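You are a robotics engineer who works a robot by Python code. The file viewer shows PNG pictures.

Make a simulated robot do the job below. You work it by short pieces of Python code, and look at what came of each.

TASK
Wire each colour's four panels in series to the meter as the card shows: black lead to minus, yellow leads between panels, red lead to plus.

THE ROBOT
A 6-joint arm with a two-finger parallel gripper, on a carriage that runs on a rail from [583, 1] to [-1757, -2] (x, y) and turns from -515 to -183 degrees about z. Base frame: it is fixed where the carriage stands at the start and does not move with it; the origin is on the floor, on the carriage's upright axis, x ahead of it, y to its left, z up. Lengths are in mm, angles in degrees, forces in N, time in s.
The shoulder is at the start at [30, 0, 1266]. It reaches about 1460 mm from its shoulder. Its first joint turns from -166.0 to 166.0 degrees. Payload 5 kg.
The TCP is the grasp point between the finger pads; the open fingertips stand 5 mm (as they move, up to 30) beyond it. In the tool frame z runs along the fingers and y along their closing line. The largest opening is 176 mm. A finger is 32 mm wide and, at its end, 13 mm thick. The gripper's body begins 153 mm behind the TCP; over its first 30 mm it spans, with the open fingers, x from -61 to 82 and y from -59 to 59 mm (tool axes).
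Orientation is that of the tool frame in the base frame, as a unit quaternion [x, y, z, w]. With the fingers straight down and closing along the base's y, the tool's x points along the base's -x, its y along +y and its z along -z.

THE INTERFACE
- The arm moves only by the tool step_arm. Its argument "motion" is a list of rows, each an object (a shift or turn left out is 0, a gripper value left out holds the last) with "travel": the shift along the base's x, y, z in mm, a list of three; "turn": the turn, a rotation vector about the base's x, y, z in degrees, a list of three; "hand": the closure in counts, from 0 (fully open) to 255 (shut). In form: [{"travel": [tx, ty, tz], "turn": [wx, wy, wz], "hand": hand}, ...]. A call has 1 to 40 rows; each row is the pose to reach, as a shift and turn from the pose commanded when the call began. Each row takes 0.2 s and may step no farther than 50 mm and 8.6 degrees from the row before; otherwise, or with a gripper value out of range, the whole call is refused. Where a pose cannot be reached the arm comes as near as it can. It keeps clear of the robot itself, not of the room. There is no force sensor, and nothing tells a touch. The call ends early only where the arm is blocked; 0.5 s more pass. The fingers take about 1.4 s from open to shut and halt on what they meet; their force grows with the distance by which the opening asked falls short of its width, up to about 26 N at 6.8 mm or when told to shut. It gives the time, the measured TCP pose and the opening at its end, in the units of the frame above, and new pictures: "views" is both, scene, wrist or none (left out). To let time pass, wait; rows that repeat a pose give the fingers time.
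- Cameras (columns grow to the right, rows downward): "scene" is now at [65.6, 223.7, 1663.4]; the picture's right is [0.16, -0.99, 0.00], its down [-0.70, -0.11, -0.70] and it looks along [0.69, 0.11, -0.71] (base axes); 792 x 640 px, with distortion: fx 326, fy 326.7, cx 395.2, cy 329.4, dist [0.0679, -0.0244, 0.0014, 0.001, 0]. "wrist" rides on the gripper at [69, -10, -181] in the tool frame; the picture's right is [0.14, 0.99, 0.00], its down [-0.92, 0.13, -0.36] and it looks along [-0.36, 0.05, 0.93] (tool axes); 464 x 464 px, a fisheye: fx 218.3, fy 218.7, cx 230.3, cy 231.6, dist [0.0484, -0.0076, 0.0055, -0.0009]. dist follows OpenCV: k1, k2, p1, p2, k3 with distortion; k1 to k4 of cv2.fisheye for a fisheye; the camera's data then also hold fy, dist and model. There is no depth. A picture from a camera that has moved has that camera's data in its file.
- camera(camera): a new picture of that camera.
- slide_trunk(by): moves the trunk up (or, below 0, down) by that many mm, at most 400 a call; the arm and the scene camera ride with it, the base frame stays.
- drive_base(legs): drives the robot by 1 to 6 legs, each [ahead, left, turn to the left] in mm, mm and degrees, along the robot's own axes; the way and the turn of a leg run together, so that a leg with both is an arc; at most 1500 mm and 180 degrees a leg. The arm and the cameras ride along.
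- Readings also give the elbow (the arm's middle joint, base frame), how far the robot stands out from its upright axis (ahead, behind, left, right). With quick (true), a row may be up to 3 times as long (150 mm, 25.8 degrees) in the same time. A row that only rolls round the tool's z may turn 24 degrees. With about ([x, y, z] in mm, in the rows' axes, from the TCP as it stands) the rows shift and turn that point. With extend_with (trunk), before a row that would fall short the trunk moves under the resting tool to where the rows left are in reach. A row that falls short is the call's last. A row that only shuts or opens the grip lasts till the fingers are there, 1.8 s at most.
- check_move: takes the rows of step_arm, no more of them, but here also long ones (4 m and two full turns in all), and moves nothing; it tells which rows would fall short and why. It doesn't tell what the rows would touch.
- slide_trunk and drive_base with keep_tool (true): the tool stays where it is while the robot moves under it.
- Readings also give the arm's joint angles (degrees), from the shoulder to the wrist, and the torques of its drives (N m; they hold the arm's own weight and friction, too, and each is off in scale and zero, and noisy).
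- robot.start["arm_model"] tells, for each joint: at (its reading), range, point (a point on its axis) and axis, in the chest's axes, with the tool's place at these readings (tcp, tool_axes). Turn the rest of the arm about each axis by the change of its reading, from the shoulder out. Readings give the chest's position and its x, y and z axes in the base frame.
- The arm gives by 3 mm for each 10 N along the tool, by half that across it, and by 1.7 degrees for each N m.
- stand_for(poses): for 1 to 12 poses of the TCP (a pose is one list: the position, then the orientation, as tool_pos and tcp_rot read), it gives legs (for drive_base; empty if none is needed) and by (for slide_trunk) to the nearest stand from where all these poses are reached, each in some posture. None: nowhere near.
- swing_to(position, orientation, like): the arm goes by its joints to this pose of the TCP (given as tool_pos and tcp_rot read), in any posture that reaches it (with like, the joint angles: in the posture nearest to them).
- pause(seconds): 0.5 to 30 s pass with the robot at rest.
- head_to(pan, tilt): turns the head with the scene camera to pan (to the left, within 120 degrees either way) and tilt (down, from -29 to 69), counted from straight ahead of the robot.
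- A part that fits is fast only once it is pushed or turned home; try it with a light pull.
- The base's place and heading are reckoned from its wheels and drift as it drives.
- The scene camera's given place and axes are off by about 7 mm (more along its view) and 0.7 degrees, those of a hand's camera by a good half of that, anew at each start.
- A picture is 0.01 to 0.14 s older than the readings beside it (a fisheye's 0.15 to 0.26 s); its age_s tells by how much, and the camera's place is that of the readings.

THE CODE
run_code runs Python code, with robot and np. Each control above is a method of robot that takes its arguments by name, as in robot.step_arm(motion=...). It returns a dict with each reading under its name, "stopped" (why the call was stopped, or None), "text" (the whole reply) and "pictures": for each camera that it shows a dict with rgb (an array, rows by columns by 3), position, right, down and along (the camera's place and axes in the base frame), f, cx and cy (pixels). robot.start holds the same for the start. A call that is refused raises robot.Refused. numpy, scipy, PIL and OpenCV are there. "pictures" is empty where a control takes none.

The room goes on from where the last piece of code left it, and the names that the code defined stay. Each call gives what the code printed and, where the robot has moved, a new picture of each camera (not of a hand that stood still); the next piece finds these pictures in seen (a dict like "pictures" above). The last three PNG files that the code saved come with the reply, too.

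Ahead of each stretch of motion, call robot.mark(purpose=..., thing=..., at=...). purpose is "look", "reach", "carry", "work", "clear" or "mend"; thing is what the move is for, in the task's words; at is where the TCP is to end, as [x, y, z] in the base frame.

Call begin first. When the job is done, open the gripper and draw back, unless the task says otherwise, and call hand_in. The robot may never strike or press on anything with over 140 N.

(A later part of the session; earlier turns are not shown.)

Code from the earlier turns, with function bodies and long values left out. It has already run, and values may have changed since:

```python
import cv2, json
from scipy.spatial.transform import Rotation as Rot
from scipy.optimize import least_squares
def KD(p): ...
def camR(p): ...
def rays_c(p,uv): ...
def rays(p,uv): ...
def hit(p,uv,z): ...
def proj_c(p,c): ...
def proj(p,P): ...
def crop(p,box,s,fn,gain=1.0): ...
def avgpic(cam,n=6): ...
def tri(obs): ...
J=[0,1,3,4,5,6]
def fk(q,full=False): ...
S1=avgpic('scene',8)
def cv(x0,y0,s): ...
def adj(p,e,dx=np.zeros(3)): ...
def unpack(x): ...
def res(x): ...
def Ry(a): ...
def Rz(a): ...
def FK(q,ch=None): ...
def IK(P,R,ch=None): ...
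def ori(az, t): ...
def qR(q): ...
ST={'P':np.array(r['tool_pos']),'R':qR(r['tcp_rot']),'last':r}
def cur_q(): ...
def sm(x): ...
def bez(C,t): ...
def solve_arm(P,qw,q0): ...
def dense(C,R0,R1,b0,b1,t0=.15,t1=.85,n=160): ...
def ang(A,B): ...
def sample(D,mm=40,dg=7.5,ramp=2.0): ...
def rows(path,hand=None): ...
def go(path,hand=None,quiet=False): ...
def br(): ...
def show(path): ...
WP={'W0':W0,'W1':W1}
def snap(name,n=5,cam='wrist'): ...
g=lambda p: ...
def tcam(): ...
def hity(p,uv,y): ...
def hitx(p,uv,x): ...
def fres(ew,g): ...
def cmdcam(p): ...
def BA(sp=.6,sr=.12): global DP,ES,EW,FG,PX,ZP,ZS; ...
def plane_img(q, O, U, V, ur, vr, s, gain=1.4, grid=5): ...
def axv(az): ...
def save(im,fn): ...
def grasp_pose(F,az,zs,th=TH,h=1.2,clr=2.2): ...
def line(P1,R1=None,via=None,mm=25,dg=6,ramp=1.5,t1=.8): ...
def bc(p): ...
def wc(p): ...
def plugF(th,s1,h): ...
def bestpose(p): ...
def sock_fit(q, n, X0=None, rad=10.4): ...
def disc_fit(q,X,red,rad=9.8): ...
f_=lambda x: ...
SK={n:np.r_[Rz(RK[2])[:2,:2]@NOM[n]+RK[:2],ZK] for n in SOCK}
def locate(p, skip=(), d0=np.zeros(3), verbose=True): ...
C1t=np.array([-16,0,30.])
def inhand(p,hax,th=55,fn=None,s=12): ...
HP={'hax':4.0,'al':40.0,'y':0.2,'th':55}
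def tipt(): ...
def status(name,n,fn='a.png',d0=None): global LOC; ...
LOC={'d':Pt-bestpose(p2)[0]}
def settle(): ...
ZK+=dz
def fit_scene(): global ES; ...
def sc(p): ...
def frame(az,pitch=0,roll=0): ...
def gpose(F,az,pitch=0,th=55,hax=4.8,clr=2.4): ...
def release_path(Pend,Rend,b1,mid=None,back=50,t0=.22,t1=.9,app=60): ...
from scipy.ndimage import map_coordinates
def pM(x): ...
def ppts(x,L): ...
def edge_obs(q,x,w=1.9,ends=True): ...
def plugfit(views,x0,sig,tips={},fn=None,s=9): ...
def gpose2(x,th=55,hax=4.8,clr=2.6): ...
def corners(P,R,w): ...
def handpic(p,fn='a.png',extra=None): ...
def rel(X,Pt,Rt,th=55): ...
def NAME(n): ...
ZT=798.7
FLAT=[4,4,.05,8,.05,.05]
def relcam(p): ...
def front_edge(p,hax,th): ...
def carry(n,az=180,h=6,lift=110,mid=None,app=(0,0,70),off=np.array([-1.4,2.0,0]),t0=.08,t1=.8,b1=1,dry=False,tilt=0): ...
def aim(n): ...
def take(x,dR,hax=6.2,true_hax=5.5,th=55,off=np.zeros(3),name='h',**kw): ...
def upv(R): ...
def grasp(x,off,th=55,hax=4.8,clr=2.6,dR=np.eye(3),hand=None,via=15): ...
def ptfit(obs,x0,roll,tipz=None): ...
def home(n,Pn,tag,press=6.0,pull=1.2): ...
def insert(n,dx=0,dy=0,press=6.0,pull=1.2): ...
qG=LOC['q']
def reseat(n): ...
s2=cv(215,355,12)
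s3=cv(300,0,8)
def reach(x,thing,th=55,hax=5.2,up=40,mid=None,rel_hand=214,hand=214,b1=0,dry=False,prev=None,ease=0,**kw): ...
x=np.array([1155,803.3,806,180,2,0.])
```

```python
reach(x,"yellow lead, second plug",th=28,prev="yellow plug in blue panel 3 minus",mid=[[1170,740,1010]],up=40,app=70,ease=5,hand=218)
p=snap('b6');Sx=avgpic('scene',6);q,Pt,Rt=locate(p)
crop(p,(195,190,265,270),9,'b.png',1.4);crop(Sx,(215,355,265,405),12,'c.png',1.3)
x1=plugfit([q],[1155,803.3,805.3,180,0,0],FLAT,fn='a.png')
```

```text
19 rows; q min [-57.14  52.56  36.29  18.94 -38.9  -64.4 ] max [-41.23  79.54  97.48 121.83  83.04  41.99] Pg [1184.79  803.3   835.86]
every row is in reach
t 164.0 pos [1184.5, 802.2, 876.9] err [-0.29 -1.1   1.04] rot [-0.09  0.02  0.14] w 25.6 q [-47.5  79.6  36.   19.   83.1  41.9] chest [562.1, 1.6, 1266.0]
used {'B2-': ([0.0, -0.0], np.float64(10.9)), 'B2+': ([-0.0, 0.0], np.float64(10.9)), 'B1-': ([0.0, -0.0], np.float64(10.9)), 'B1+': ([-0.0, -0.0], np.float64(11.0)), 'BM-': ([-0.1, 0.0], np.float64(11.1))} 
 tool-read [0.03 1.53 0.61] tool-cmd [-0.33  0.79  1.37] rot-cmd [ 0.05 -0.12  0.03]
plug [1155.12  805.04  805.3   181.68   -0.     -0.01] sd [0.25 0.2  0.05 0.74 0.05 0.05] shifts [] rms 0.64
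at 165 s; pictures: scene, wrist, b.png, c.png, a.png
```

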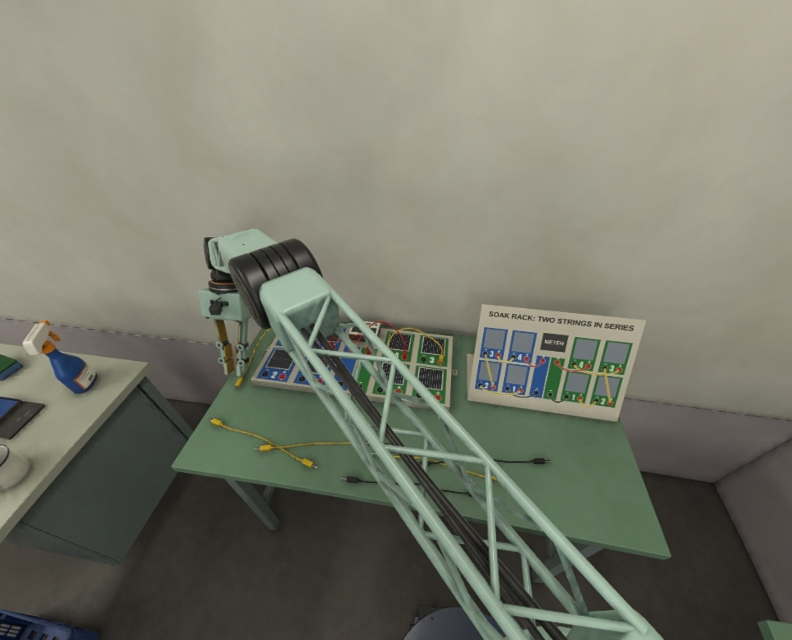

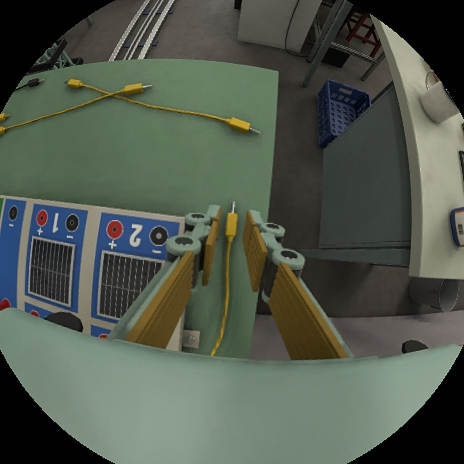

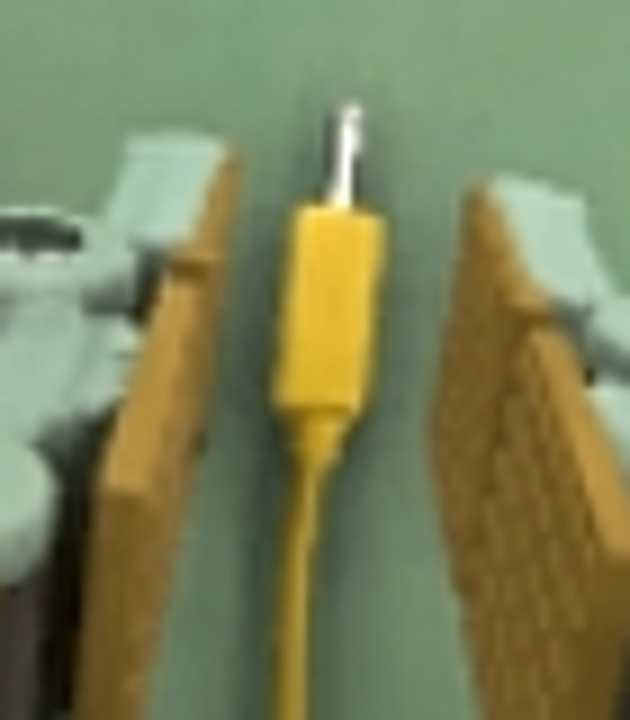

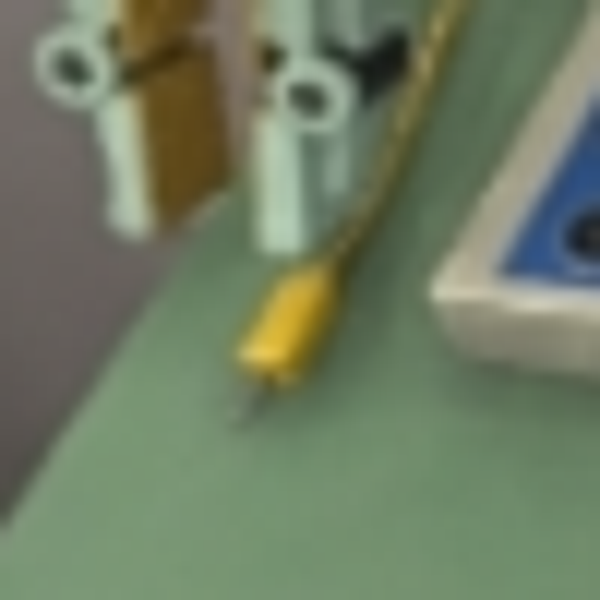

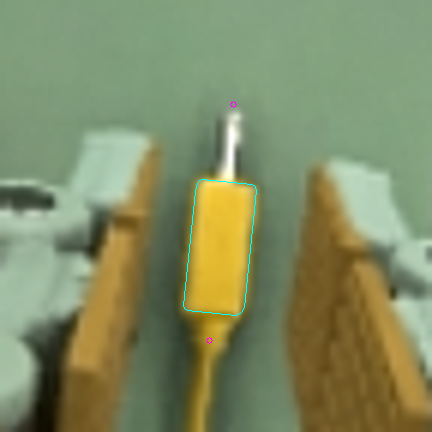

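```python
s4=cv(195,190,9);qP=locate(WP['preB3-'],verbose=False)[0];crop(qP,(300,0,350,80),9,'b.png',1.3)
ob=[(q,{'tip':s4(350,103),'rel':s4(311,465),'ft':s4(342,209),'rt':s4(318,408)}),(qG,{'rel':s3(250,555),'ft':s3(302,188),'rt':s3(275,492)}),(sc(Sx),{'tip':s2(235,425),'rel':s2(335,258)})]
x2=ptfit(ob,x1,0);print(ppts(x2,[[16.2,0,0],[0,0,-6],[-26,0,-6]]))
x3=plugfit([q,qG,qP,sc(Sx)],x2,[3,3,3,6,10,10],tips={0:s4(350,103),3:s2(235,425)},fn='a.png',s=7);print(ppts(x3,[[16.2,0,0],[0,0,-6],[-26,0,-6]]))
print(plugfit([qG],x1,FLAT))
```

```text
ptfit [1157.52  804.78  810.17  180.19    7.06    0.  ] sd [0.24 0.23 1.05 0.49 1.27] res [ 0.3   1.16 -0.68 -4.08 -0.73  2.53 -0.36 -1.05  0.21 -2.77 -0.5   1.97  0.66  1.27  0.44 -1.56 -2.66 -0.73]
[[1141.44  804.73  808.18]
 [1158.26  804.78  804.21]
 [1184.06  804.87  807.41]]
plug [1155.28  805.78  803.5   179.24    5.9   -11.31] sd [0.26 0.17 1.27 0.48 1.51 0.49] shifts [ 0.09  1.72 -6.91 -0.02 -0.92  0.34 -2.17 -0.48 -1.15] rms 1.0
Traceback (most recent call last):
  File "code82", line 5, in <module>
    x3=plugfit([q,qG,qP,sc(Sx)],x2,[3,3,3,6,10,10],tips={0:s4(350,103),3:s2(235,425)},fn='a.png',s=7);print(ppts(x3,[[16.2,0,0],[0,0,-6],[-26,0,-6]]))
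  File "code33", line 54, in plugfit
    save(np.hstack(ims),fn)
         ~~~~~~~~~^^^^^
ValueError: all the input array dimensions except for the concatenation axis must match exactly, but along dimension 0, the array at index 0 has size 288 and the array at index 3 has size 324
at 165 s; pictures: b.png
```

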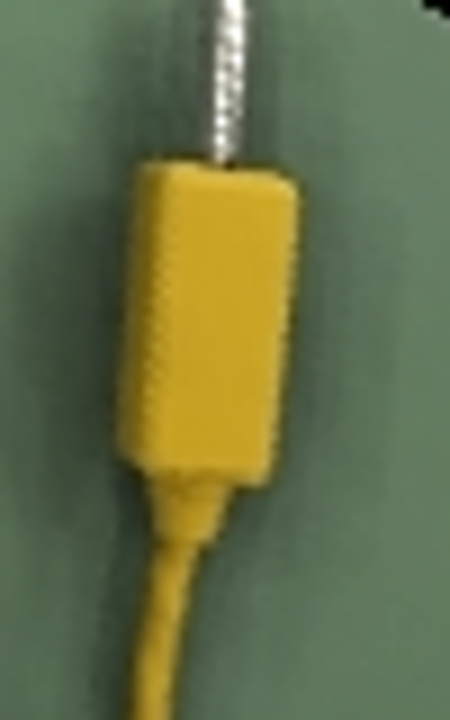

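```python
def ridge(q,X,z=805,y0=804,hw=9,f=lambda c:c[...,0]-c[...,2]):
    ys=y0+np.arange(-hw,hw,.2);uv=proj(q,np.c_[np.full(len(ys),X),ys,np.full(len(ys),z)]);v=map_coordinates(f(q['rgb']),uv[:,::-1].T,order=3)
    w=np.clip(v-(v.max()+np.median(v))/2,0,None);return (w*ys).sum()/w.sum(),v.max()-np.median(v)
qs=sc(Sx)
for X in (1160,1166,1172,1178,1190,1196,1204,1212,1220,1230,1240,1250):
    zs=np.arange(798,850,.5);o=[]
    for qq in (qs,qG):
        d=[]
        for z_ in zs:
            ya=ridge(q,X,z_,803,9)[0];d.append(ridge(qq,X,z_,ya,14)[0]-ya)
        k=np.argmin(np.abs(d));o.append((zs[k],round(float(ridge(q,X,zs[k],803,9)[0]),1)))
    print(X,o)
```

```text
1160 [(np.float64(805.0), 805.2), (np.float64(812.5), 804.6)]
1166 [(np.float64(807.0), 805.5), (np.float64(811.5), 805.2)]
1172 [(np.float64(807.5), 805.7), (np.float64(811.0), 805.5)]
1178 [(np.float64(808.0), 805.8), (np.float64(811.5), 805.6)]
1190 [(np.float64(806.5), 805.9), (np.float64(806.0), 805.9)]
1196 [(np.float64(804.0), 805.8), (np.float64(805.0), 805.7)]
1204 [(np.float64(802.5), 805.8), (np.float64(805.0), 805.7)]
1212 [(np.float64(801.0), 806.5), (np.float64(804.5), 806.3)]
1220 [(np.float64(800.5), 807.3), (np.float64(804.5), 807.1)]
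1230 [(np.float64(802.0), 808.3), (np.float64(805.0), 808.1)]
1240 [(np.float64(803.5), 809.7), (np.float64(805.5), 809.6)]
1250 [(np.float64(805.0), 810.7), (np.float64(808.5), 810.6)]
at 165 s; pictures: none, as the robot has not moved
```

```python
xg=np.array([1155.3,805.1,805.3,180.5,0,0])
p=take(xg,Rt@ST['R'].T,th=28,hax=6.8,true_hax=5.6,off=Pt-ST['P'],name='h10',via=12,clr=2.0)
q2,Pt,Rt=locate(p);print('C1',Pt+Rt@C1t,rel(xg[:3],Pt,Rt,28));handpic(p,'c.png')
carry('B2+',mid=[[1150,720,950]],app=(-10,0,60),lift=np.array([-10,0,100]),off=np.array([-1.0,1.6,0.5]),dry=True)
```

```text
lowest finger corner 798.5
t 166.6 pos [1186.2, 803.9, 832.2] err [ 0.36 -0.67  1.07] rot [0.21 0.23 0.2 ] w 12.3 q [-47.   85.9  27.2  20.1  87.5  41.6] chest [562.1, 1.6, 1265.9]
edges [31.3  31.34] {'hax': 5.6, 'al': 49.722359681129404, 'y': -0.3, 'th': 28} tq [  1.01 -85.44 -18.13   1.19   1.11   0.51]
used {'B2-': ([0.0, -0.0], np.float64(10.8)), 'B2+': ([-0.1, 0.0], np.float64(10.8)), 'B1-': ([0.0, -0.1], np.float64(10.9)), 'B1+': ([0.0, 0.1], np.float64(10.9))} 
 tool-read [0.05 0.58 1.04] tool-cmd [0.45 0.74 2.31] rot-cmd [0.22 0.18 0.26]
C1 [1186.16  805.41  799.43] [30.89  5.71  0.1 ]
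20 rows; q min [-67.95  51.19  29.47  20.05 -58.95 -11.57] max [-44.98  84.42 109.25  73.61  86.51  41.79]
every row is in reach
tip [1135.01  803.51  812.9 ] z [-0.47 -0.   -0.88] body [1274.29  805.11 1008.77]
tip [1131.89  800.54  834.88] z [-0.47  0.   -0.88] body [1271.29  800.11 1030.67]
tip [1128.91  798.14  851.97] z [-0.46  0.07 -0.88] body [1266.62  780.84 1048.2 ]
tip [1127.    795.16  864.32] z [-0.43  0.16 -0.89] body [1257.35  757.69 1062.75]
tip [1126.43  791.39  873.28] z [-0.37  0.24 -0.9 ] body [1242.16  733.   1075.67]
tip [1127.4   786.81  878.89] z [-0.28  0.31 -0.91] body [1222.28  711.15 1086.35]
tip [1129.75  781.22  882.01] z [-0.17  0.35 -0.92] body [1199.08  693.62 1094.82]
tip [1133.32  774.45  883.34] z [-0.04  0.38 -0.93] body [1173.66  680.6  1100.9 ]
tip [1137.78  766.71  883.41] z [ 0.08  0.38 -0.92] body [1147.99  672.08 1104.11]
tip [1142.81  758.26  882.75] z [ 0.21  0.36 -0.91] body [1123.33  667.23 1104.34]
tip [1148.26  749.25  881.71] z [ 0.32  0.33 -0.89] body [1100.15  665.12 1101.65]
tip [1153.99  739.8   880.53] z [ 0.43  0.29 -0.85] body [1078.67  664.97 1096.15]
tip [1159.93  730.    879.33] z [ 0.53  0.24 -0.81] body [1059.01  666.2  1087.92]
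tip [1166.01  719.94  878.18] z [ 0.62  0.2  -0.76] body [1041.24  668.34 1077.02]
tip [1172.16  709.63  877.04] z [ 0.71  0.15 -0.69] body [1025.44  671.07 1063.46]
tip [1178.36  699.07  875.71] z [ 0.78  0.09 -0.62] body [1011.75  674.1  1047.13]
tip [1184.61  688.13  873.7 ] z [ 0.84  0.04 -0.54] body [1000.39  677.18 1027.68]
tip [1190.69  674.7   865.07] z [ 0.88 -0.   -0.47] body [ 994.53  675.   1003.95]
tip [1194.74  667.71  843.55] z [ 0.88 -0.   -0.47] body [998.58 668.01 982.43]
tip [1196.22  667.27  835.  ] z [ 0.88 -0.   -0.47] body [1000.06  667.57  973.88]
at 167 s; pictures: scene, wrist, a.png, c.png
```

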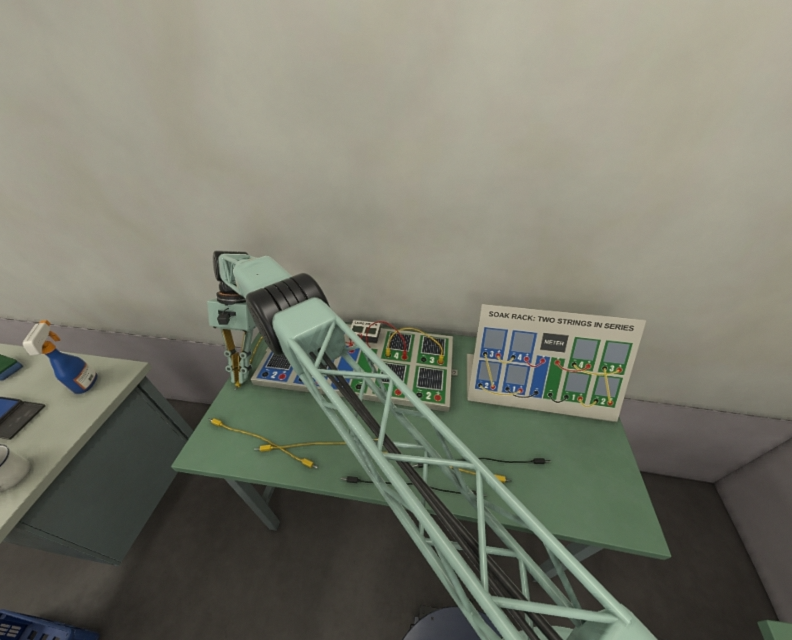

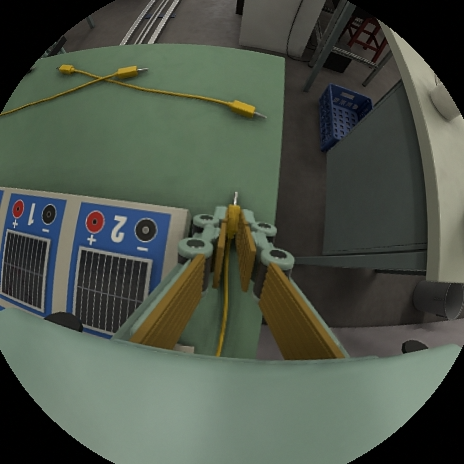

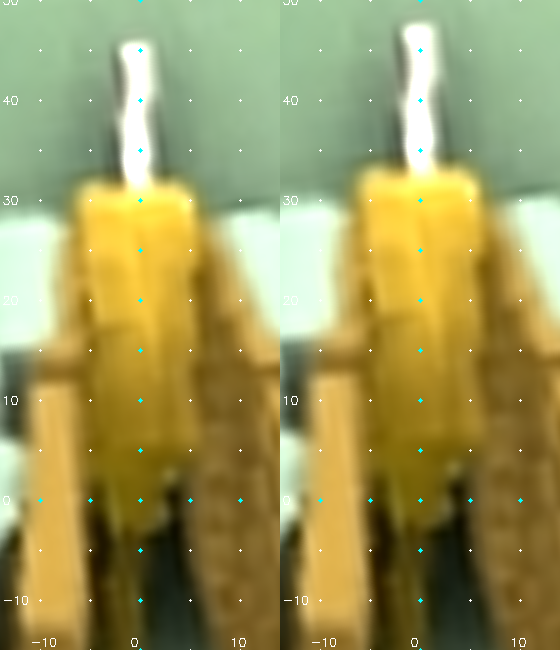

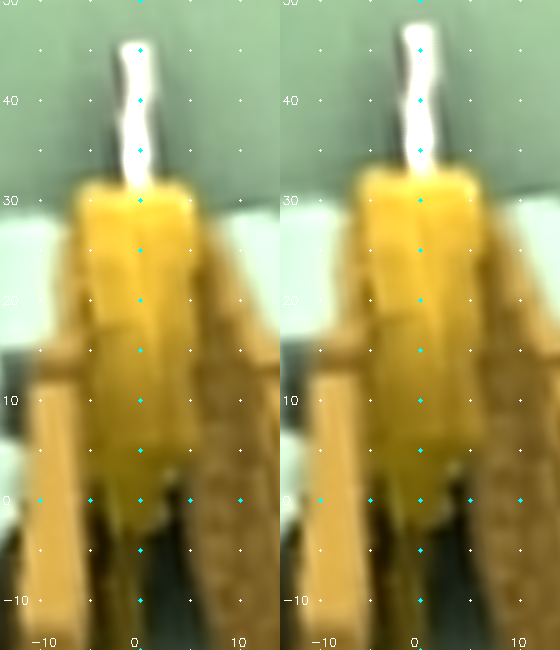

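```python
HP.update(al=49.3,y=-0.1,hax=5.5)
def status(name,n,fn='a.png',d0=None):
    global LOC
    p=snap(name);q,Pt,Rt=locate(p,skip=() if name.startswith('pre') else (n,),d0=LOC['d'] if d0 is None else d0,verbose=name.startswith('pre'))
    tip=Pt+Rt@tipt();LOC={'d':Pt-bestpose(p)[0],'tip':tip,'q':q,'Pt':Pt,'Rt':Rt,'off':Pt-ST['P']}
    print(name,'tip-socket',tip-SK[n],'tool-cmd',Pt-ST['P'],'read-cmd',p['P']-ST['P'],'rot',np.degrees(Rot.from_matrix(Rt@ST['R'].T).as_rotvec()),'w',p['w'],'tq',np.array(ST['last']['joint torques'])[J])
    t=np.radians(HP['th']);at=np.array([np.cos(t),0,np.sin(t)]);up=np.array([np.sin(t),0,-np.cos(t)]);T=tcam();T['rgb']=p['rgb'];k=int(round((HP['al']-39)/10))*10
    im=plane_img(T,C1t+up*HP['hax'],np.array([0,1.,0]),at,(-18,18),(-10+k,62+k),9,gain=1.8)[0]
    im2=plane_img(q,SK[n],np.array([0,-1.,0]),np.array([1.,0,0]),(-18,18),(-22,50),9,gain=1.8)[0]
    save(np.hstack([im,im2]),fn);return p
import os;os.remove('c.png')
p=carry('B2+',mid=[[1150,720,950]],app=(-10,0,60),lift=np.array([-10,0,100]),off=np.array([-1.0,1.6,0.5]),h=7);aim('B2+')
```

```text
20 rows; q min [-67.95  51.17  29.47  20.05 -58.95 -11.58] max [-44.98  84.42 109.28  73.62  86.51  41.79]
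every row is in reach
t 171.5 pos [1167.6, 667.6, 885.6] err [-0.12  0.23  0.34] rot [-0.26 -0.16 -0.02] w 12.3 q [-67.3  65.  106.1  72.1 -59.1  -9.9] chest [562.5, 0.0, 1265.9]
used {'B2+': ([0.0, 0.1], np.float64(10.6)), 'B1-': ([-0.0, -0.1], np.float64(11.0))} 
 tool-read [-1.28  0.87 -0.58] tool-cmd [-1.8   1.74 -0.02] rot-cmd [-0.04  0.08  0.05]
preB2+ tip-socket [-0.86  0.13  6.45] tool-cmd [-1.8   1.74 -0.02] read-cmd [-0.22  0.43  0.74] rot [-0.04  0.08  0.05] w 12.3 tq [  0.39 -69.42  -6.51  -0.49  -2.91   0.42]
socket seen off by [-0.4  -0.06  0.  ] 10.6 0.52
at 172 s; pictures: scene, wrist, a.png
```

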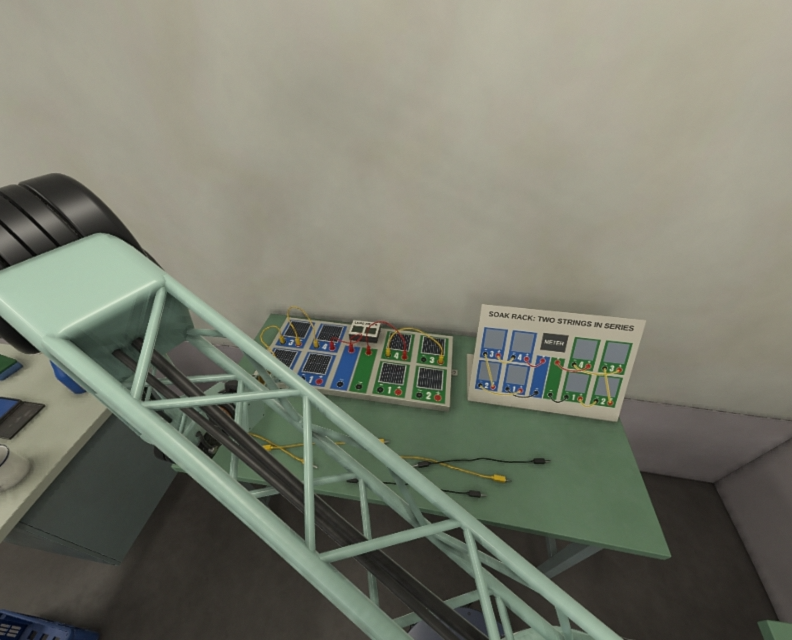

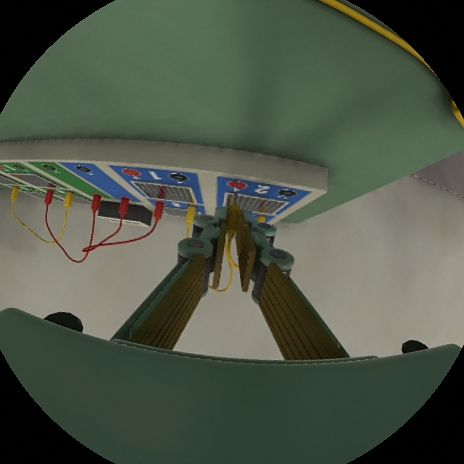

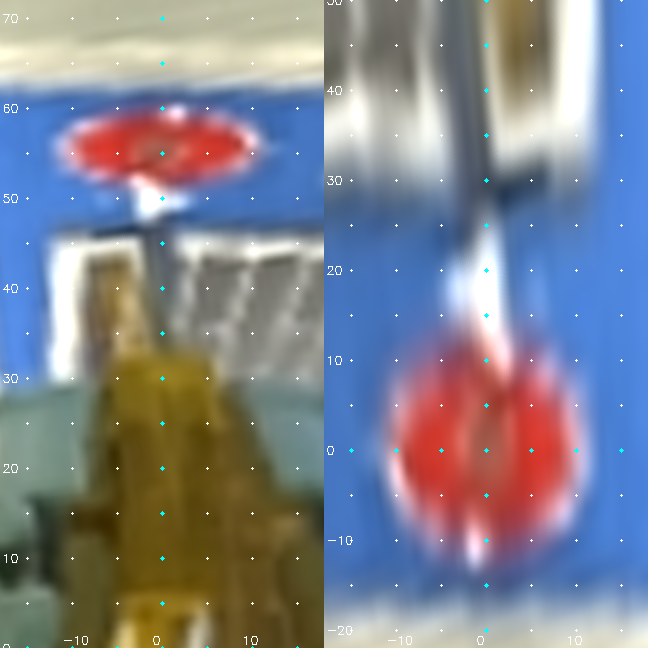

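```python
FRONT=['B2-','B2+','B1-','B1+','BM-','GM-','G1-','G1+','G2-','G2+']
# a picture of the front strip, put together from the earlier steep views
SX=np.arange(1172,1216,.5);SY=np.arange(135,770,.5);GX,GY=np.meshgrid(SX,SY,indexing='ij');GP=np.c_[GX.ravel(),GY.ravel(),np.full(GX.size,ZK)]
def sampl(q,P):
    uv=proj(q,P);return np.stack([map_coordinates(q['rgb'][...,k],uv[:,::-1].T,order=1) for k in range(3)],1),uv
stack=[];wts=[]
for nm in('j2','j3','k1','k3','preG4+','preGM+','preBM+','preB4+','preB4-','preB3+','preB3-','B3-_8_a','B4+_7_a','GM+_3_a','B3+_5_a'):
    qq=locate(WP[nm],verbose=False,d0=np.array([-1,1,0.]))[0];col,uv=sampl(qq,GP);w=np.abs(GP[:,1]-qq['position'][1])<125
    ref=sampl(qq,np.c_[np.full(40,1174.),qq['position'][1]+np.linspace(-20,20,40),np.full(40,ZK)])[0];col=col/np.median(ref,0)*150;col[~w]=np.nan;stack.append(col)
TEX=np.nanmedian(np.array(stack),0).reshape(len(SX),len(SY),3)
save(np.clip(np.nan_to_num(TEX[::-1,::-1]),0,255).astype(np.uint8),'b.png')
from scipy.ndimage import gaussian_filter,binary_dilation
def locate2(p,occupied=(),d0=np.zeros(3),verbose=True,span=260,fn=None):
    q0=wc(p);R0=camR(q0);e=np.r_[R0.T@d0,0,0,0];T=tcam();tex=np.nan_to_num(TEX);TG=[gaussian_filter(tex,(s_,1.2,0)) for s_ in(1.5,)][0]
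    q=adj(q0,e);yy,xx=np.mgrid[0:464,0:464];uv=np.c_[xx.ravel(),yy.ravel()];inimg=(np.hypot(uv[:,0]-232,uv[:,1]-232)<240)&(uv[:,1]<300)&(uv[:,0]>3)&(uv[:,0]<460)
    uv=uv[inimg];rc=rays_c(q,uv);d=rc@camR(q).T;X=q['position']+d*((ZK-q['position'][2])/d[:,2])[:,None]
    ok=(d[:,2]<0)&(X[:,0]>1175)&(X[:,0]<1212)&(np.abs(X[:,1]-q['position'][1])<span)&(X[:,1]>150)&(X[:,1]<755)
    ok&=~((uv[:,0]>172)&(uv[:,0]<298)&(uv[:,1]>203))
    tp=proj(T,[tipt()])[0];ok&=~((np.abs(uv[:,0]-tp[0])<4)&(uv[:,1]>tp[1]-2))
    for n in occupied:
        bx=proj(q,[SK[n]+[a_,b_,c_] for a_ in(-10,10) for b_ in(-10,10) for c_ in(0,45)]);m=np.zeros((464,464),np.uint8);cv2.fillConvexPoly(m,cv2.convexHull(np.int32(bx)),1);ok&=m[uv[:,1],uv[:,0]]==0
    uv=uv[ok];rc=rc[ok];I=gaussian_filter(p['rgb'],(.5,.5,0))[uv[:,1],uv[:,0]];sub=[rays_c(q,uv+o) for o in([.6,.6],[-.6,.6],[.6,-.6],[-.6,-.6],[0,0])];yn=(X[ok,1]-q['position'][1])/span
    def model(e):
        q=adj(q0,e);R=camR(q);acc=0
        for r_ in sub:
            d=r_@R.T;X=q['position']+d*((ZK-q['position'][2])/d[:,2])[:,None];ij=np.array([(X[:,0]-SX[0])*2,(X[:,1]-SY[0])*2])
            acc=acc+np.stack([map_coordinates(TG[...,k],ij,order=1,mode='nearest') for k in range(3)],1)
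        return acc/len(sub)
    def rs(e):
        M=model(e);o=[]
        for k in range(3):
            B=np.c_[M[:,k],M[:,k]*yn,M[:,k]*yn**2,np.ones(len(M)),yn,yn**2];o.append((B@np.linalg.lstsq(B,I[:,k],rcond=None)[0]-I[:,k])/8)
        return np.r_[np.concatenate(o),(e[:3]-R0.T@d0)/3*3,e[3:]/.15*3]
    s=least_squares(rs,e+1e-3,loss='soft_l1',diff_step=None,x_scale=[1,1,1,.2,.2,.2]);e=s.x
    q=adj(q0,e);Rt=camR(q)@camR(T).T;Pt=q['position']-Rt@T['position']
    if verbose:print('strip fit: px',len(uv),'rms',round(float(np.sqrt(np.mean(s.fun**2))),2),'tool-cmd',Pt-p['cmdP'],'rot',np.degrees(Rot.from_matrix(Rt@p['cmdR'].T).as_rotvec()))
    return q,Pt,Rt
for d0 in([-1,1,0.],[1,0,1.]):
    q,Pt,Rt=locate2(p,d0=np.array(d0));print('tip-socket',Pt+Rt@tipt()-SK['B2+'])
pp=WP['preB4+'];print(locate(pp,verbose=False)[1]-pp['cmdP']);locate2(pp);
```

```text
strip fit: px 3150 rms 1.2 tool-cmd [-2.26  1.75  0.11] rot [-0.1   0.24  0.17]
tip-socket [-1.46  0.15  6.5 ]
strip fit: px 3263 rms 1.22 tool-cmd [-2.36  1.74  0.09] rot [-0.09  0.16  0.17]
tip-socket [-1.5   0.14  6.51]
[-0.61  1.87  0.76]
strip fit: px 17764 rms 0.98 tool-cmd [-0.56  1.87  0.69] rot [ 0.04 -0.13  0.16]
at 172 s; pictures: b.png
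```

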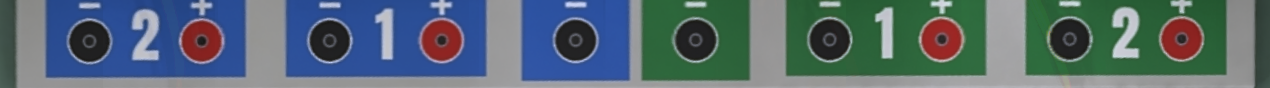

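```python
OCC=[]
def status(name,n,fn='a.png',d0=None):
    global LOC
    p=snap(name);d0=LOC['d'] if d0 is None else d0
    if n in FRONT:q,Pt,Rt=locate2(p,occupied=OCC+([] if name.startswith('pre') else [n]),d0=d0,verbose=name.startswith('pre'))
    else:q,Pt,Rt=locate(p,skip=(n,),d0=d0,verbose=False)
    tip=Pt+Rt@tipt();LOC={'d':Pt-bestpose(p)[0],'tip':tip,'q':q,'Pt':Pt,'Rt':Rt,'off':Pt-ST['P']}
    print(name,'tip-socket',tip-SK[n],'tool-cmd',Pt-ST['P'],'read-cmd',p['P']-ST['P'],'rot',np.degrees(Rot.from_matrix(Rt@ST['R'].T).as_rotvec()),'w',p['w'],'tq',np.array(ST['last']['joint torques'])[J])
    t=np.radians(HP['th']);at=np.array([np.cos(t),0,np.sin(t)]);up=np.array([np.sin(t),0,-np.cos(t)]);T=tcam();T['rgb']=p['rgb'];k=int(round((HP['al']-39)/10))*10
    im=plane_img(T,C1t+up*HP['hax'],np.array([0,1.,0]),at,(-18,18),(-10+k,62+k),9,gain=1.8)[0]
    im2=plane_img(q,SK[n],np.array([0,-1.,0]),np.array([1.,0,0]),(-18,18),(-22,50),9,gain=1.8)[0]
    save(np.hstack([im,im2]),fn);return p
p=status('preB2+','B2+')
ok=insert('B2+',0,-0.1,press=6.5)
```

```text
strip fit: px 3118 rms 1.15 tool-cmd [-2.23  1.76  0.07] rot [-0.11  0.18  0.17]
preB2+ tip-socket [-1.39  0.15  6.49] tool-cmd [-2.23  1.76  0.07] read-cmd [-0.22  0.43  0.74] rot [-0.11  0.18  0.17] w 12.3 tq [  0.39 -69.42  -6.51  -0.49  -2.91   0.42]
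B2+_9_a tip-socket [ 0.21  0.3  -4.7 ] tool-cmd [-1.88  1.98 -0.05] read-cmd [0.49 0.97 0.13] rot [0.05 0.34 0.24] w 12.3 tq [  2.64 -69.12  -5.63  -0.18  -3.26   0.45]
B2+_9_b tip-socket [ -0.69   0.73 -17.44] tool-cmd [-3.75  2.4   6.25] read-cmd [-1.01  1.37  6.53] rot [ 0.05 -0.78  0.27] w 12.3 tq [  0.83 -56.24  -3.51  -0.5    2.3    0.44]
B2+_9_c tip-socket [ -0.79   0.72 -17.27] tool-cmd [-3.13  2.47 -1.02] read-cmd [-0.21  0.67  0.27] rot [-0.06  0.06  0.29] w 12.3 tq [  0.92 -72.5   -5.71  -0.68  -3.44   0.38]
HOLDS 17.44 17.27
at 176 s; pictures: scene, wrist, a.png
```

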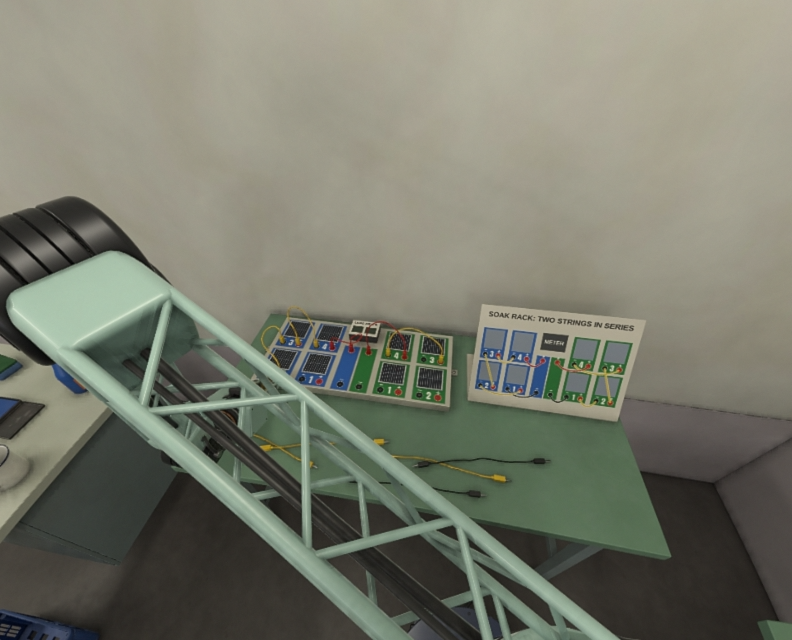

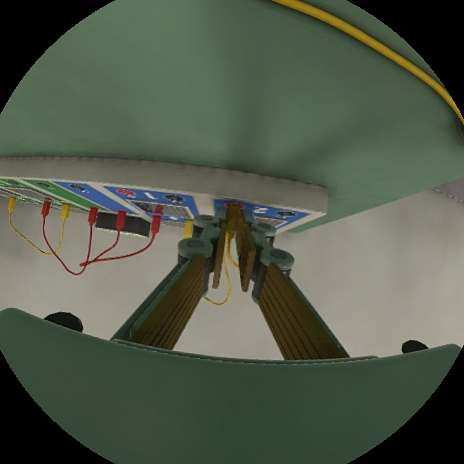

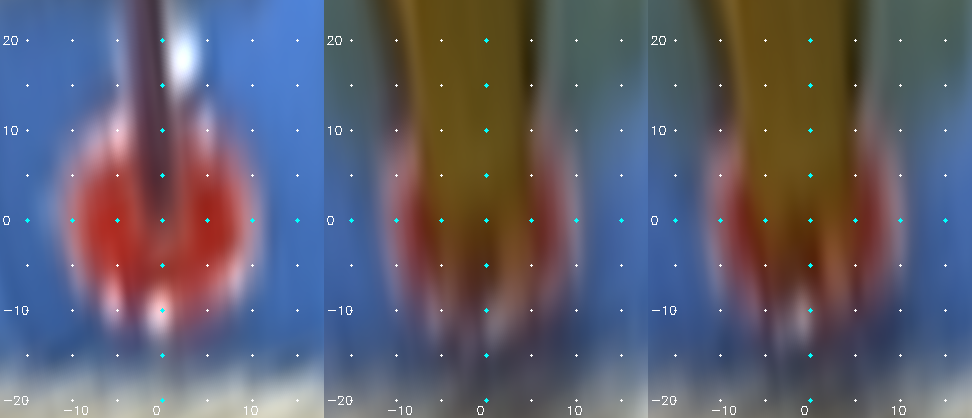

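```python
OCC.append('B2+')
x=plugfit([sc(S1)],[955,492,ZT+6,-112,0,0],FLAT)
reach(x,"yellow lead, first plug",prev="yellow plug in blue panel 2 plus",mid=[[1020,580,950]],up=42,app=45,t0=.2)
p=snap('c5');q,dR=relcam(p);xr=plugfit([q],x,FLAT,fn='a.png')
```

```text
plug [ 955.33  491.91  804.7  -107.67   -0.      0.  ] sd [0.6  0.53 0.05 2.31 0.05 0.05] shifts [] rms 0.84
24 rows; q min [-69.6   46.91  78.55 -10.19 -59.75  -8.16] max [-48.79  70.32 119.5   73.    86.    -6.4 ] Pg [966.36 526.55 829.81]
every row is in reach
t 182.2 pos [968.9, 526.2, 872.0] err [ 2.54 -0.35  0.19] rot [-0.07  0.05  0.13] w 28.0 q [-59.9  70.5  78.2 -10.3  85.8  -6.5] chest [563.2, -0.1, 1266.4]
plug [ 952.78  487.55  804.7  -106.96   -0.     -0.01] sd [0.19 0.23 0.05 0.61 0.05 0.05] shifts [] rms 0.9
at 183 s; pictures: scene, wrist, a.png
```

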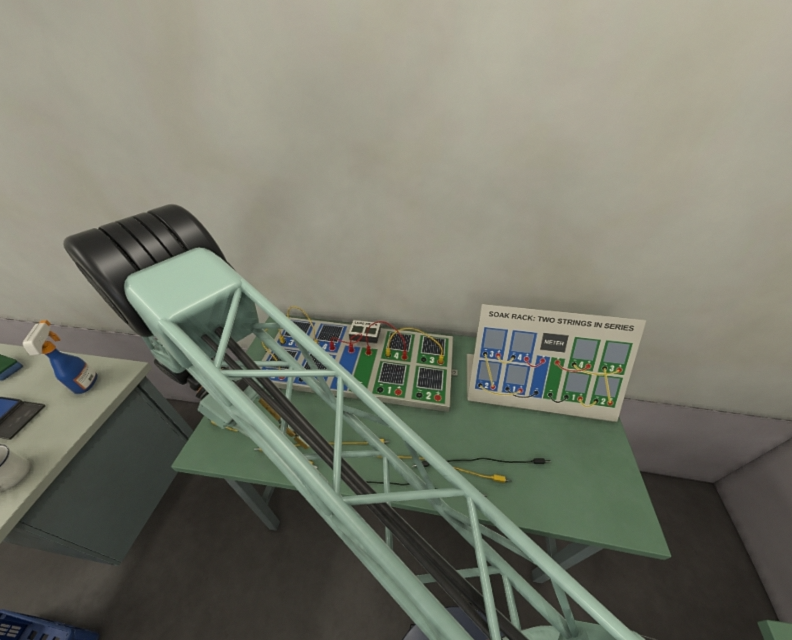

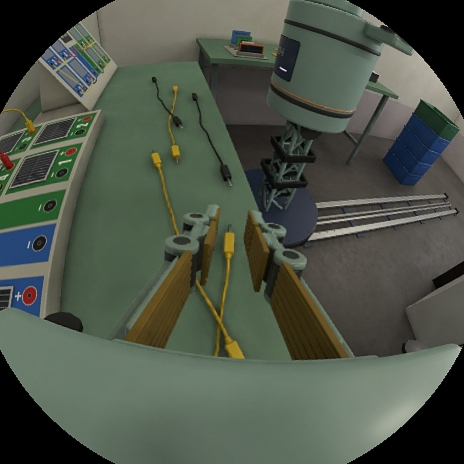

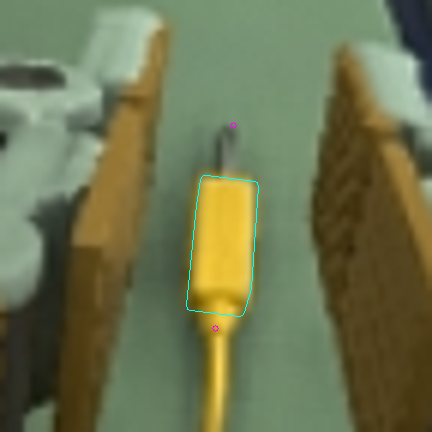

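```python
crop(WP['b4'],(70,80,170,130),8,'b.png',1.2);crop(p,(195,290,250,360),8,'c.png',1.3)
xr=xr+[0.4,-0.1,0,0.8,0,0]
p=take(xr,dR,hax=6.4,true_hax=5.6,name='h11')
```

```text
lowest finger corner 798.2917841988906
t 184.4 pos [964.3, 522.2, 829.6] err [ 1.   -0.17  0.99] rot [-0.02  0.01 -0.01] w 11.9 q [-60.4  73.4  77.6 -11.   83.6  -6.6] chest [563.2, -0.0, 1266.3]
edges [19.77 20.21] {'hax': 5.6, 'al': 38.39210066795329, 'y': -0.3, 'th': 55} tq [ -0.25 -73.65  -8.92   0.16   1.96   0.4 ]
at 185 s; pictures: scene, wrist, b.png, c.png, a.png
```

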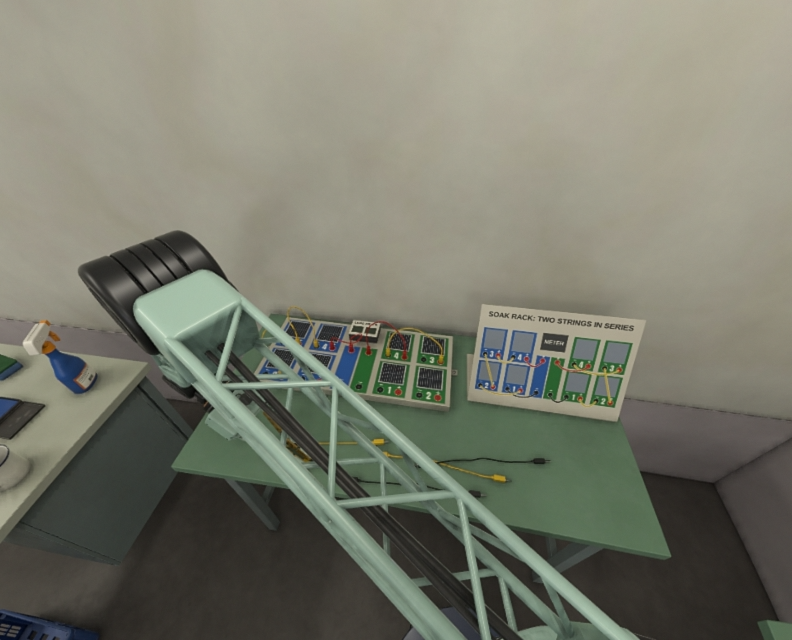

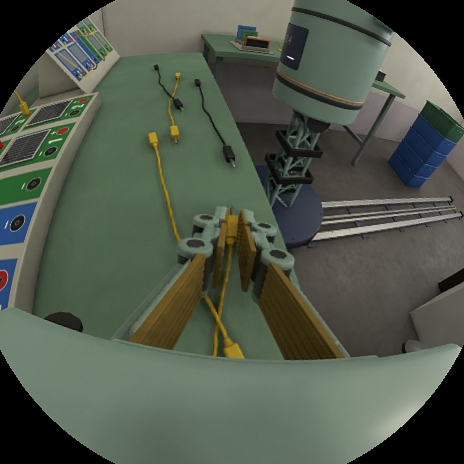

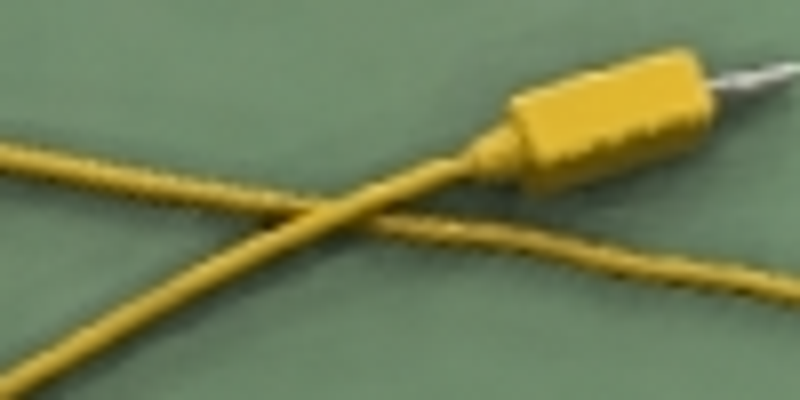

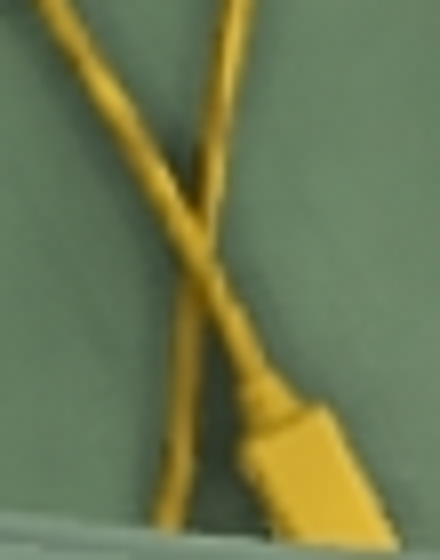

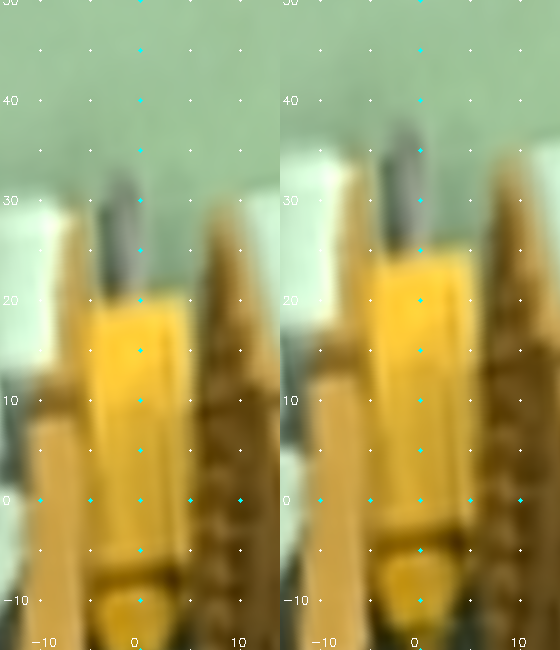

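```python
crop(WP['h2'],(170,70,290,140),7,'b.png',1.5)
x=plugfit([sc(S1)],[1046,318,ZT+6,-85,0,0],FLAT)
Pg,Rg,_=gpose2(x,55,5.2);Pp=Pg+[0,0,42]
robot.mark(purpose="mend",thing="yellow lead that lies under another: let it lie",at=[float(v) for v in ST['P']])
go([(ST['P']+[0,0,.8],ST['R'])],hand=214,quiet=True);go([(ST['P'],ST['R'])],hand=214,quiet=True) if ST['last']['grip_width']<24 else None
robot.mark(purpose="reach",thing="yellow lead on top, first plug",at=[float(v) for v in Pg])
go(sample(dense([ST['P'],ST['P']+[0,0,80],Pp+[0,20,50],Pp],ST['R'],Rg,0,0,.15,.9)));settle()
p=snap('c6');q,dR=relcam(p);xr=plugfit([q],x,FLAT,fn='a.png');q2,Pt,Rt=locate(p)
```

```text
plug [1046.74  316.72  804.7   -81.69   -0.      0.  ] sd [0.93 0.51 0.05 3.74 0.05 0.05] shifts [] rms 1.06
t 187.7 pos [1041.4, 352.9, 870.8] err [-0.09  0.21 -1.01] rot [-0.12  0.42 -0.11] w 27.9 q [-56.7  63.8 103.9 -37.   64.6  -9.4] chest [563.2, -0.0, 1266.3]
plug [1044.99  313.46  804.7   -79.03   -0.     -0.01] sd [0.19 0.24 0.05 0.65 0.05 0.05] shifts [] rms 0.93
used {'G4-': ([-0.1, 0.1], np.float64(11.3)), 'GM-': ([-0.1, -0.0], np.float64(10.9)), 'G1-': ([0.1, 0.1], np.float64(10.9)), 'G1+': ([0.0, -0.1], np.float64(10.7)), 'G2-': ([-0.0, 0.1], np.float64(11.2))} 
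 tool-read [0.64 1.95 1.02] tool-cmd [0.52 2.38 0.23] rot-cmd [0.04 0.2  0.09]
at 188 s; pictures: scene, wrist, b.png, a.png
```

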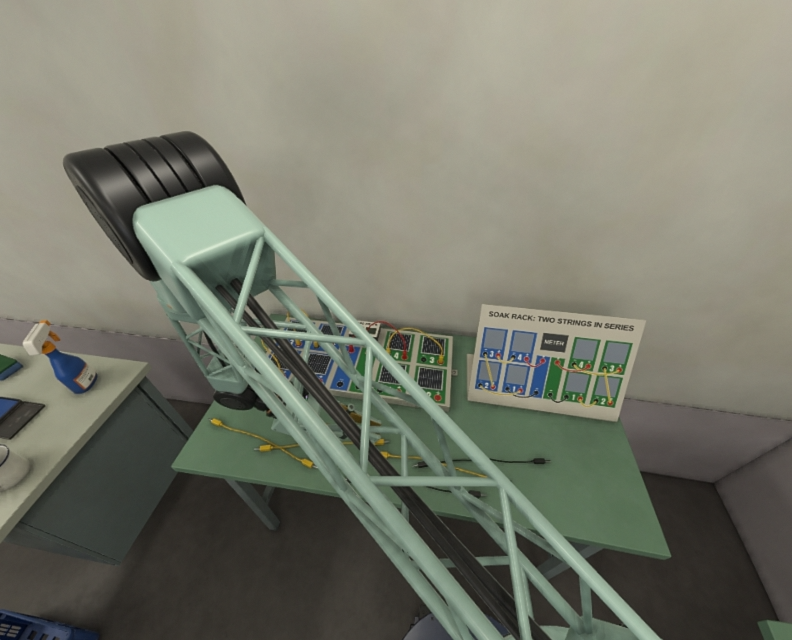

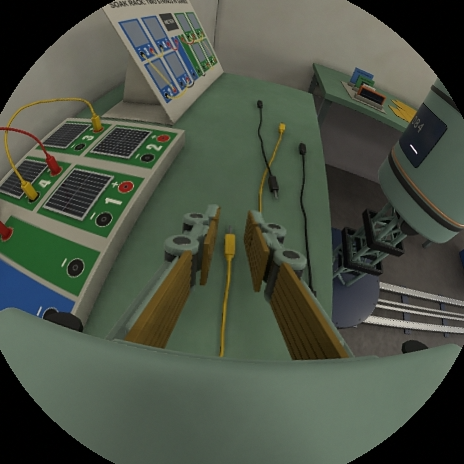

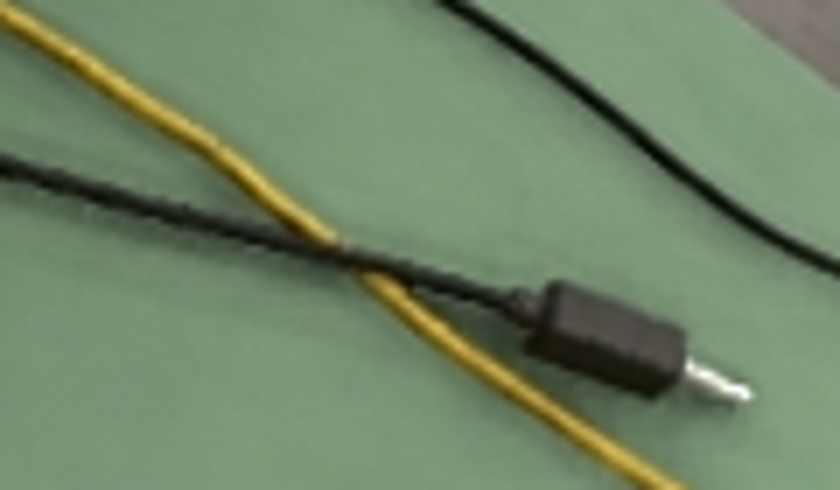

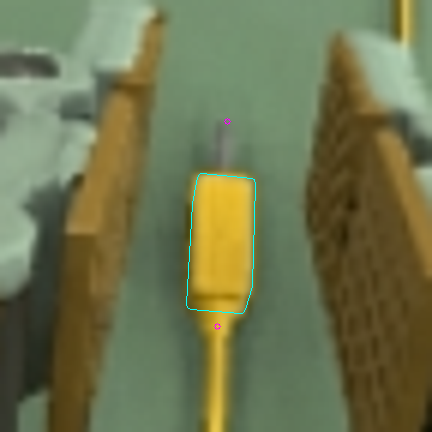

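```python
os.remove('b.png')
def drag(path,rear,L=240):
    rear=np.array(rear,float);out=[]
    for e in path:
        h=e[0]+e[1]@(tipt()*0+C1t);dz=h[2]-805;Lh=np.sqrt(max(L*L-dz*dz,30**2));d=rear-h[:2];n_=np.linalg.norm(d)
        if n_>Lh:rear=h[:2]+d/n_*Lh
        out.append(rear.copy())
    return np.array(out)
def carry(n,az=180,h=6,lift=110,mid=None,app=(0,0,70),off=np.array([-1.2,1.8,0.3]),t0=.08,t1=.8,b1=1,dry=False,rear=None):
    Ri=ori(az,HP['th']-90);Pp=SK[n]+[0,0,h]-Ri@tipt()-off
    C=[ST['P'],ST['P']+([0,0,lift] if np.isscalar(lift) else lift)]+([] if mid is None else list(mid))+[Pp+app,Pp]
    path=sample(dense(C,ST['R'],Ri,br(),b1,t0,t1));Q=np.array([e[2] for e in path])
    print(len(path),'rows; q min',Q.min(0),'max',Q.max(0));ck=robot.check_move(motion=rows(path))['text'];print(ck)
    if dry or 'every row' not in ck:
        D=drag(path,rear) if rear is not None else [None]*len(path)
        for e,d in list(zip(path,D))[::-2][::-1]:print('tip',e[0]+e[1]@tipt(),'body',e[0]+e[1]@[0,0,-190],'other end',d)
        return None
    robot.mark(purpose="carry",thing=NAME(n),at=[float(v) for v in Pp-[0,0,h+17.5]])
    go(path);settle();LOC['d']=np.array([-1,1,0.]);return status('pre'+n,n)
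xr=np.array([1045.5,313.6,ZT+6,-78.5,0,0])
p=take(xr,dR,hax=6.0,true_hax=5.6,name='h12',hand=221);q2,Pt,Rt=locate(p,verbose=False);print('C1',Pt+Rt@C1t)
carry('G3-',mid=[[1040,110,1020],[1120,150,1020]],app=(-70,0,45),lift=np.array([0,-20,110]),rear=[985,617],dry=True)
```

```text
lowest finger corner 798.7
t 190.0 pos [1038.3, 349.2, 829.2] err [ 0.05 -0.02  0.19] rot [-0.25  0.13  0.08] w 11.9 q [-57.7  67.1 104.3 -40.4  61.6  -6.7] chest [563.2, -0.0, 1266.3]
edges [19.48 19.7 ] {'hax': 5.6, 'al': 37.9935492992399, 'y': -0.3, 'th': 55} tq [ -0.05 -65.89  -3.4   -0.31   1.45   0.5 ]
C1 [1042.17  335.46  799.39]
24 rows; q min [-57.65  34.45 105.32 -40.81 -39.21  -6.63] max [-19.58  66.04 143.19  23.46  61.4    3.91]
every row is in reach
tip [1049.44  283.89  837.6 ] body [1007.35  488.63  971.31] other end [997.1  555.35]
tip [1044.    251.07  873.93] body [1033.37  436.75 1038.19] other end [1003.98  515.96]
tip [1041.13  228.42  891.58] body [1058.02  382.56 1085.28] other end [1009.54  483.48]
tip [1042.78  212.28  903.55] body [1075.6   328.2  1120.47] other end [1014.99  454.48]
tip [1049.82  200.83  912.54] body [1085.4   276.29 1146.22] other end [1021.03  427.5 ]
tip [1063.27  192.77  919.39] body [1088.03  230.22 1163.43] other end [1028.28  401.75]
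tip [1084.73  187.36  923.94] body [1085.54  194.03 1171.98] other end [1037.27  377.23]
tip [1117.29  185.02  924.7 ] body [1082.13  173.03 1170.03] other end [1048.37  354.94]
tip [1167.81  189.16  917.16] body [1086.37  175.37 1151.13] other end [1061.63  336.87]
tip [1243.59  207.51  891.9 ] body [1114.3   206.39 1103.68] other end [1080.01  322.48]
tip [1309.88  229.54  852.99] body [1176.18  229.84 1062.02] other end [1106.57  310.88]
tip [1337.31  233.36  835.2 ] body [1203.61  233.66 1044.23] other end [1124.13  304.99]
at 191 s; pictures: scene, wrist, a.png
```

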